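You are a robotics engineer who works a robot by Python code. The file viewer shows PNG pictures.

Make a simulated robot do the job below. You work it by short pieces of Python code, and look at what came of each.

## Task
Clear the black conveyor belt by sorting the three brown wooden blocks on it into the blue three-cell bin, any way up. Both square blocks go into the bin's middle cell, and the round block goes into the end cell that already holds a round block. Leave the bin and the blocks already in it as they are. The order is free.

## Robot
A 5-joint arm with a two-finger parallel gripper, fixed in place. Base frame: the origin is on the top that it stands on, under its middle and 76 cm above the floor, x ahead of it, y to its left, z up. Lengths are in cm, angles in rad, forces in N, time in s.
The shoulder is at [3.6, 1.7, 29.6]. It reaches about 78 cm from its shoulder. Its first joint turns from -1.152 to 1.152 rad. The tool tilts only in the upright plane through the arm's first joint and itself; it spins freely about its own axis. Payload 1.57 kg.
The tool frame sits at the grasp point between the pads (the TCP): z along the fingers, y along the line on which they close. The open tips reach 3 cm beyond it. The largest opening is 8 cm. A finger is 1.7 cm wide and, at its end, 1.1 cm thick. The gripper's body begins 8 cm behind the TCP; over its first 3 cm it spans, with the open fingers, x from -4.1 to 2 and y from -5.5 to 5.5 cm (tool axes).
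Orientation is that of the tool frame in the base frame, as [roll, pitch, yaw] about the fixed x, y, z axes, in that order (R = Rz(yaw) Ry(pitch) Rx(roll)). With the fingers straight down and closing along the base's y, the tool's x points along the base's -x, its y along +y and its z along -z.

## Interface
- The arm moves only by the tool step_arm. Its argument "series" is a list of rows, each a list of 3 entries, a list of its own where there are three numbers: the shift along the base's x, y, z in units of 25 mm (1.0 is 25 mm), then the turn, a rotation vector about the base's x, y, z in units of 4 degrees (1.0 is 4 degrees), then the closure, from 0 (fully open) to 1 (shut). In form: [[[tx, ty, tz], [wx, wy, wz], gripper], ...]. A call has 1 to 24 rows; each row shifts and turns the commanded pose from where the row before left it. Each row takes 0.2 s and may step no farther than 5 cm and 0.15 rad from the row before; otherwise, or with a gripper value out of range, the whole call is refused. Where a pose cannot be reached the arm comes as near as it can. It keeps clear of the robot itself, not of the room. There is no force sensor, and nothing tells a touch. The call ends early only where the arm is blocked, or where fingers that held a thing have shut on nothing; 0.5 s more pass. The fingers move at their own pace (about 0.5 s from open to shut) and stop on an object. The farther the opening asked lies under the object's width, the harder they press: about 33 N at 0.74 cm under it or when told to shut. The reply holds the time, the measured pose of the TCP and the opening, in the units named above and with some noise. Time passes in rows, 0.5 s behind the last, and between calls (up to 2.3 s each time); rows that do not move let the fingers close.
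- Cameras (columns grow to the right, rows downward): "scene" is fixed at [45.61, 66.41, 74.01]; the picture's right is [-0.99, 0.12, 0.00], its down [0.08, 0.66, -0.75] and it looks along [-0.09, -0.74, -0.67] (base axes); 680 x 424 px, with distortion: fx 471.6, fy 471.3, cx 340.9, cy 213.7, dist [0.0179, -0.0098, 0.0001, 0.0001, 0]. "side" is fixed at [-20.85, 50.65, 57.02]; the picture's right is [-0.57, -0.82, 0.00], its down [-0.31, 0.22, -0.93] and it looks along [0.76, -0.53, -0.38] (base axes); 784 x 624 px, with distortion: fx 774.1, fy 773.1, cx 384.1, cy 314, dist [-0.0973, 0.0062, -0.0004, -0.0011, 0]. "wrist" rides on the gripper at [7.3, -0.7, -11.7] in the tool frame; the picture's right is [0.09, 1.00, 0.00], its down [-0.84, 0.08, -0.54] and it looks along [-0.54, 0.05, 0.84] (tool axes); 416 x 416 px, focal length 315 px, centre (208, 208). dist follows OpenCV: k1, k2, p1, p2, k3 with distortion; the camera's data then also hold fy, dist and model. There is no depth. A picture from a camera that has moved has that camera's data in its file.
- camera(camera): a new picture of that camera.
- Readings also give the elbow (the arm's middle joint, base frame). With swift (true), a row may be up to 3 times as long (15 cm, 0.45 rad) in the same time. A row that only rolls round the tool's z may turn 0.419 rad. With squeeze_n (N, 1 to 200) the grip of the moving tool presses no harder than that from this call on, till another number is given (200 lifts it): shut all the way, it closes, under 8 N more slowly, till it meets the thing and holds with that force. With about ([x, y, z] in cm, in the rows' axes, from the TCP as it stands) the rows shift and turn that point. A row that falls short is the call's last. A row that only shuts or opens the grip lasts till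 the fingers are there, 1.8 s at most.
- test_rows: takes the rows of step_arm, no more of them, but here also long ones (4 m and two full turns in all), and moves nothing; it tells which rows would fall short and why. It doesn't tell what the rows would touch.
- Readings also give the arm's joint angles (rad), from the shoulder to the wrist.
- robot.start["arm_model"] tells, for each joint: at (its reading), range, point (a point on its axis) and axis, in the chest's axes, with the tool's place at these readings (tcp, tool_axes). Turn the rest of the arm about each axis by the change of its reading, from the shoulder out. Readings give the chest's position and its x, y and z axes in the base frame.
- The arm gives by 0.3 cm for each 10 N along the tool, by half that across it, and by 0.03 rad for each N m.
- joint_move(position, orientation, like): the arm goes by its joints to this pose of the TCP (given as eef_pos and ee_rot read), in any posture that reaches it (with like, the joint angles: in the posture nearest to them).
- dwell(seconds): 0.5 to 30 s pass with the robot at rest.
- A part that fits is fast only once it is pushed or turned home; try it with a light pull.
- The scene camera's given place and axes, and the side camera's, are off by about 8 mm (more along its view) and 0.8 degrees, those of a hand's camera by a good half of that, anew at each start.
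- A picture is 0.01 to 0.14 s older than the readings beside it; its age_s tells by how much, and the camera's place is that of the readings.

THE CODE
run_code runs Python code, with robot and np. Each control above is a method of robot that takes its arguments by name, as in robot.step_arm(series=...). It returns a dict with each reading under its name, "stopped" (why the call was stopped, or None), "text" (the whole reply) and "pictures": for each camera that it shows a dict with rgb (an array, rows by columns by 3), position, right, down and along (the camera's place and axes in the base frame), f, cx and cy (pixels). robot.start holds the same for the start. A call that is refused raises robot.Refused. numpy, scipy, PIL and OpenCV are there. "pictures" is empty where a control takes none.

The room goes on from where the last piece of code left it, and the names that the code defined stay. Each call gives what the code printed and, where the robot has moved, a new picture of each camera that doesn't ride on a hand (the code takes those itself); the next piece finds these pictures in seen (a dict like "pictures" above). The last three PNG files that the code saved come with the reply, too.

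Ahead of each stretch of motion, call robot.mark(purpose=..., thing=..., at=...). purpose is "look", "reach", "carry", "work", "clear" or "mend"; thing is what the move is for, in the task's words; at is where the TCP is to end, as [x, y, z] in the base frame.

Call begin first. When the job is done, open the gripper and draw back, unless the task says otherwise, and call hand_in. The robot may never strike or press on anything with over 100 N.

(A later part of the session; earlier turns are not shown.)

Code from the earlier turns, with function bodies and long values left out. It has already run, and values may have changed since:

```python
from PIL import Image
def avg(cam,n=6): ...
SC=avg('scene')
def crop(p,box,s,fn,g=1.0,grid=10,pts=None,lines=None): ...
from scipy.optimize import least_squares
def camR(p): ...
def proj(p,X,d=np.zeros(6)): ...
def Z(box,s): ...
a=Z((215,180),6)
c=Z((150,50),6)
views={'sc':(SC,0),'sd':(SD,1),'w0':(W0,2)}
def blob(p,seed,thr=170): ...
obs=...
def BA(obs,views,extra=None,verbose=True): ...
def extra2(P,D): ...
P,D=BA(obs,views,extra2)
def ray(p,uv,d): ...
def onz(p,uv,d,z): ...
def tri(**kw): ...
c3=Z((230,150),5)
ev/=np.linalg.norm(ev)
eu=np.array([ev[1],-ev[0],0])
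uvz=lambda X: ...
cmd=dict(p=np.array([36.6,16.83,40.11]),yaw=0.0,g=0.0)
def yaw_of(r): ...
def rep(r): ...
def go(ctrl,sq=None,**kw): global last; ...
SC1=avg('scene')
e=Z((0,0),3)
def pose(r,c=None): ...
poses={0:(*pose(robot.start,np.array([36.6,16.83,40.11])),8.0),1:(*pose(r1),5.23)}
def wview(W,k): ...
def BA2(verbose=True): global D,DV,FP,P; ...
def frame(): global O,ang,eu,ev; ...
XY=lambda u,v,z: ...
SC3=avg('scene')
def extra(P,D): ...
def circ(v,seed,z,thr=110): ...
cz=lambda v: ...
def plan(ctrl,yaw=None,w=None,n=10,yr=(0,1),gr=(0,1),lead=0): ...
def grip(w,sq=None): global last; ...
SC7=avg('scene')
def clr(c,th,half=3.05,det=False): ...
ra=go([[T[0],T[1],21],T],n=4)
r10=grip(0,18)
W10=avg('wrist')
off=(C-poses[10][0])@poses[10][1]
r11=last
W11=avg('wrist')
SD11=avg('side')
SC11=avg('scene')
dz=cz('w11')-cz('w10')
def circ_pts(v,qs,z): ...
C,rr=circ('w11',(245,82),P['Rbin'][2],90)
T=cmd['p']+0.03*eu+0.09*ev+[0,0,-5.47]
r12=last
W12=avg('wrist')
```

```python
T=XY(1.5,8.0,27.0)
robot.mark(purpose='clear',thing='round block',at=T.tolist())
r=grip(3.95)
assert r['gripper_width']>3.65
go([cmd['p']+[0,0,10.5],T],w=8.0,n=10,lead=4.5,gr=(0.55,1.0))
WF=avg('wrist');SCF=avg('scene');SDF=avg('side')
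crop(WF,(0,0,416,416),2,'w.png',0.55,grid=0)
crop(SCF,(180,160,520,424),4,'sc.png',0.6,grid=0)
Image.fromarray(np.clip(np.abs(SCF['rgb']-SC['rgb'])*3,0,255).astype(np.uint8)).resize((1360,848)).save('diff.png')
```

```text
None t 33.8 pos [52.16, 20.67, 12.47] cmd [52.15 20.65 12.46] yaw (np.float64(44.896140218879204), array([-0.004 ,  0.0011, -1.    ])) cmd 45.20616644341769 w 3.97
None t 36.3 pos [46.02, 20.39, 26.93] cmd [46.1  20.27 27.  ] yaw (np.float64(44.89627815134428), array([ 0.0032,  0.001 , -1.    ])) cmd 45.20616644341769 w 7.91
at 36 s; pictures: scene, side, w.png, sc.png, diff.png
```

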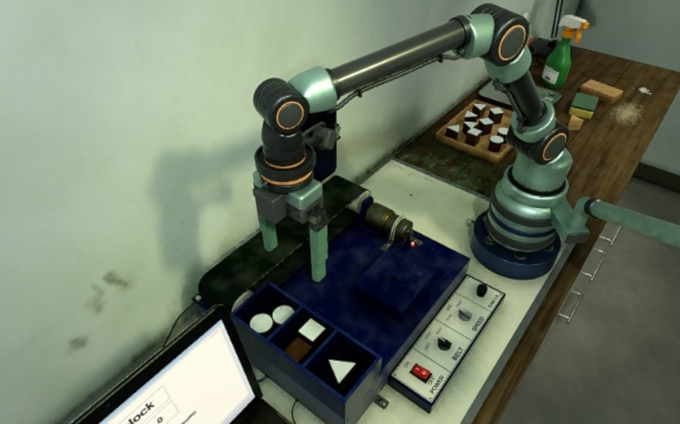

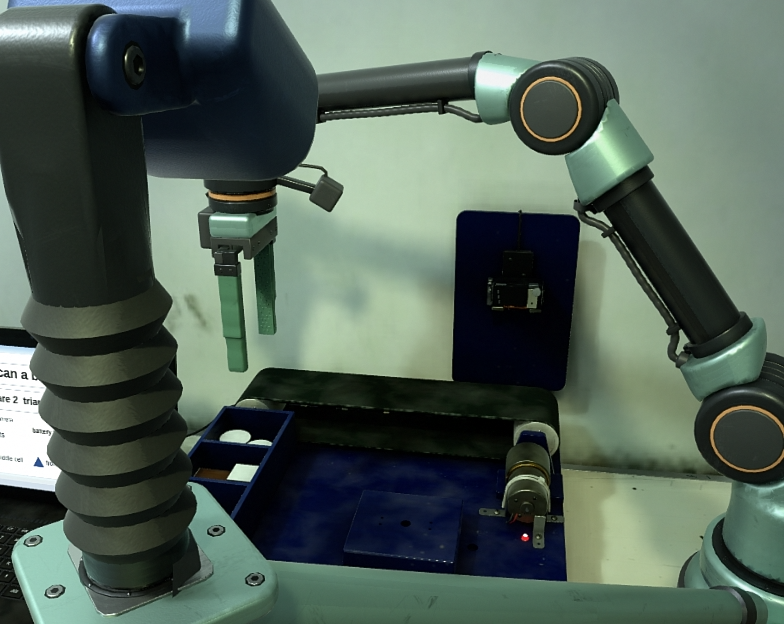

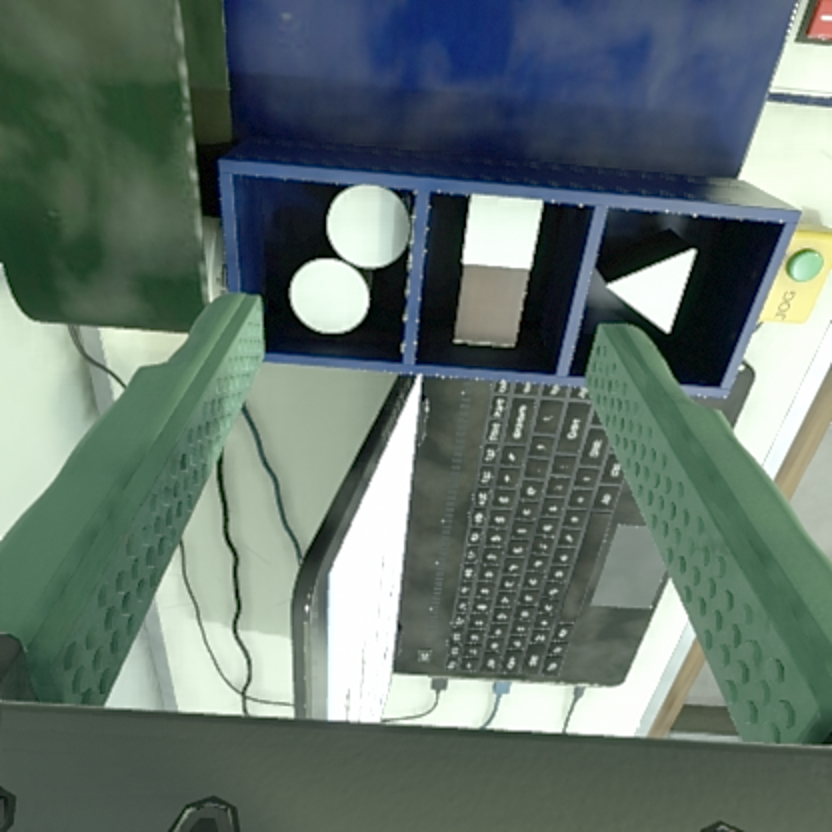

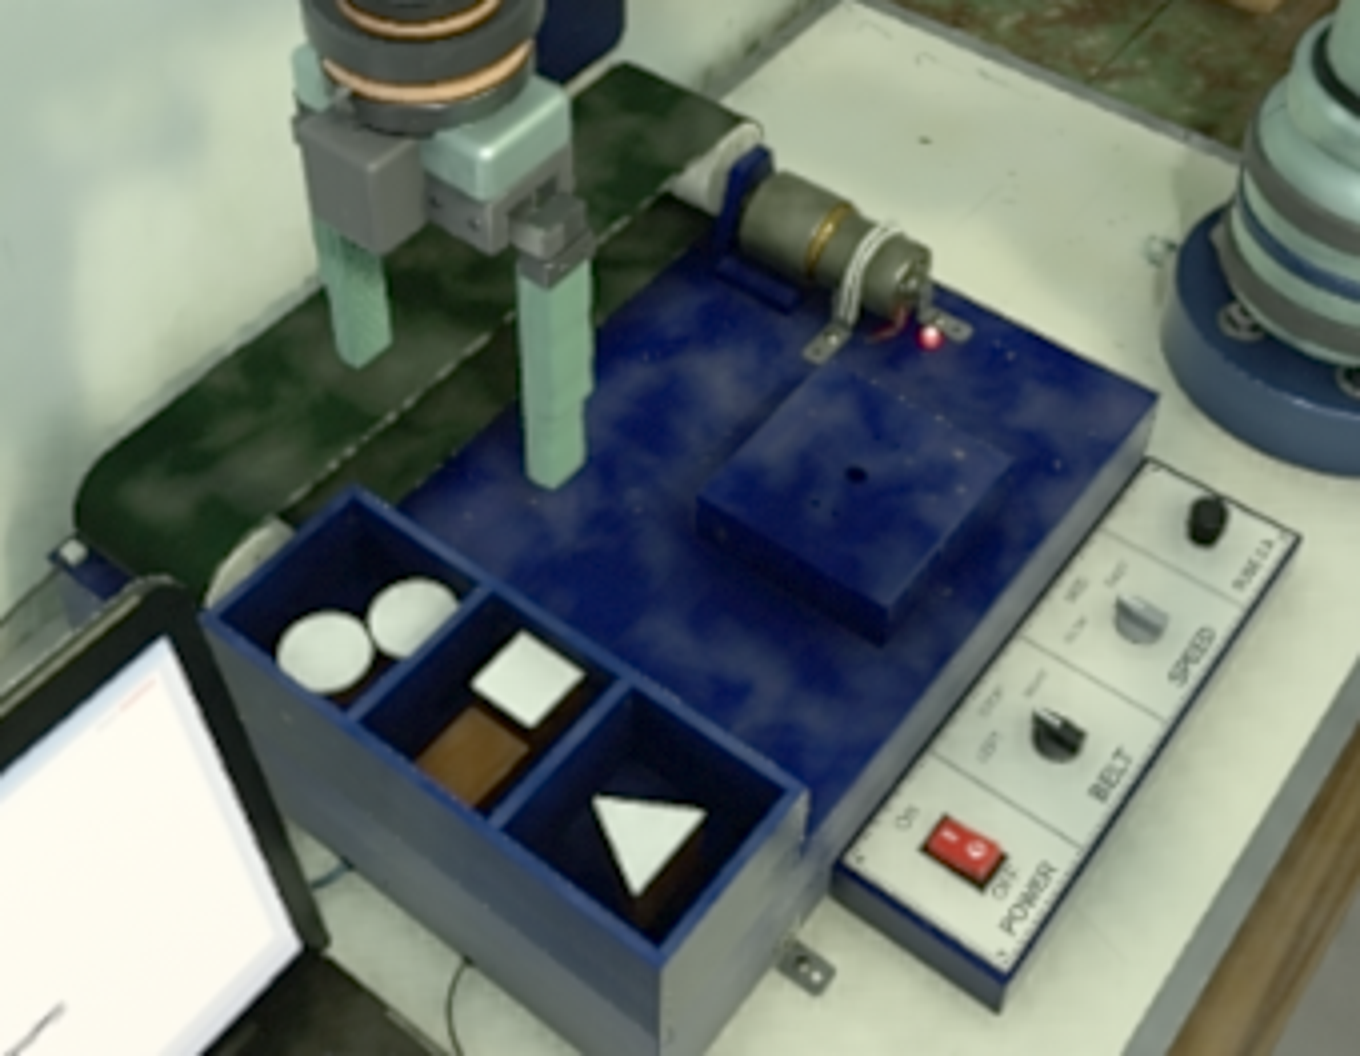

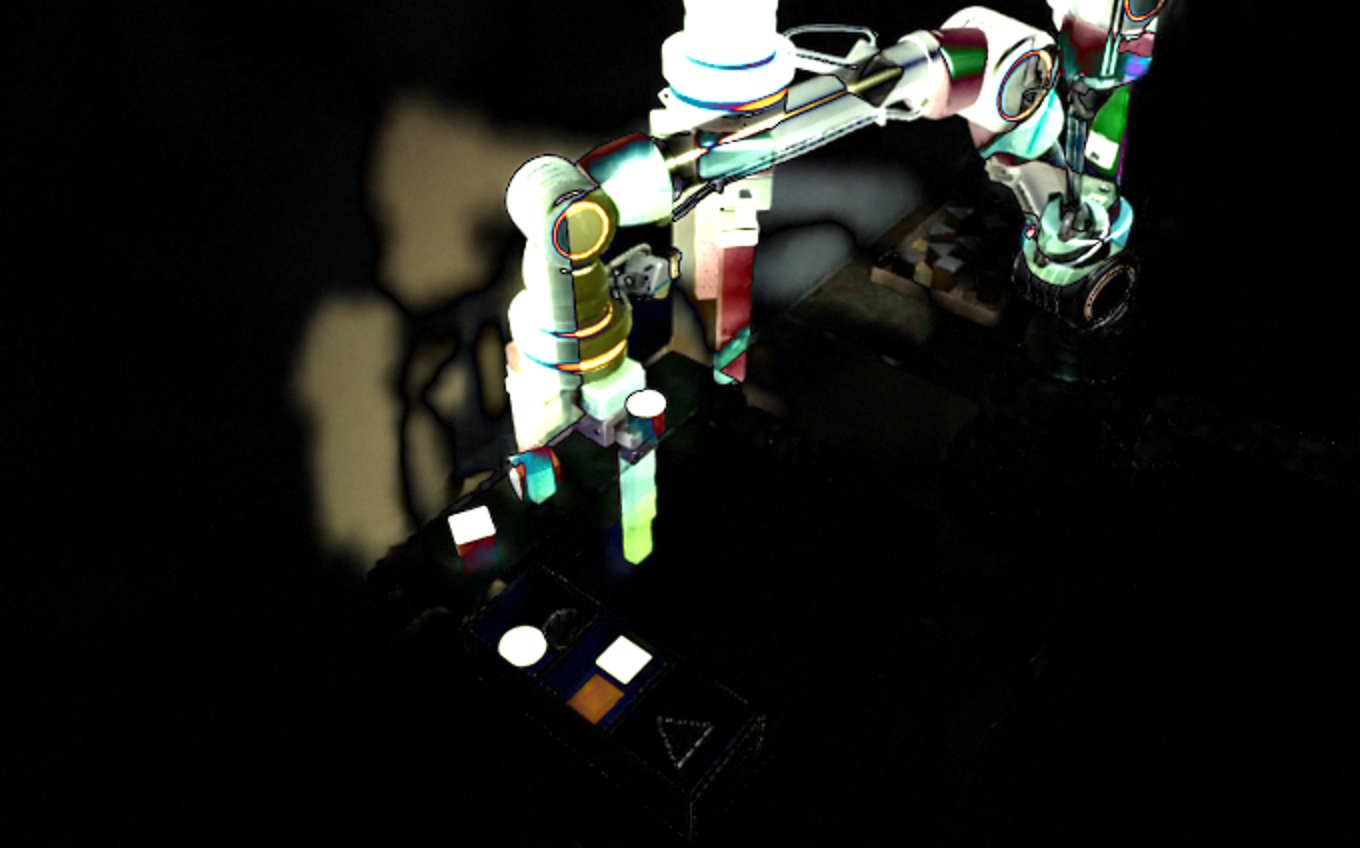

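```python
def cen(p,box):
    g=p['rgb'][box[1]:box[3],box[0]:box[2]].min(2); g=np.clip(g-25,0,130); y,x=np.mgrid[:g.shape[0],:g.shape[1]]
    return np.array([(g*x).sum(),(g*y).sum()])/g.sum()
bx=(322,352,362,390)
for n,p in (('above first block',SC1),('first carry',SC3),('second carry',SC7),('third carry',SC11),('end',SCF)):
    d=cen(p,bx)-cen(SC,bx);print(n,d.round(3),'px',(np.linalg.norm(d)*700/471).round(2),'mm')
```

```text
above first block [0.003 0.001] px 0.01 mm
first carry [0.013 0.001] px 0.02 mm
second carry [-0.096 -0.056] px 0.16 mm
third carry [0.132 0.089] px 0.24 mm
end [0.134 0.091] px 0.24 mm
at 36 s; pictures: none, as the robot has not moved
```

Request:
hand_in()

```text
Handed in.
```

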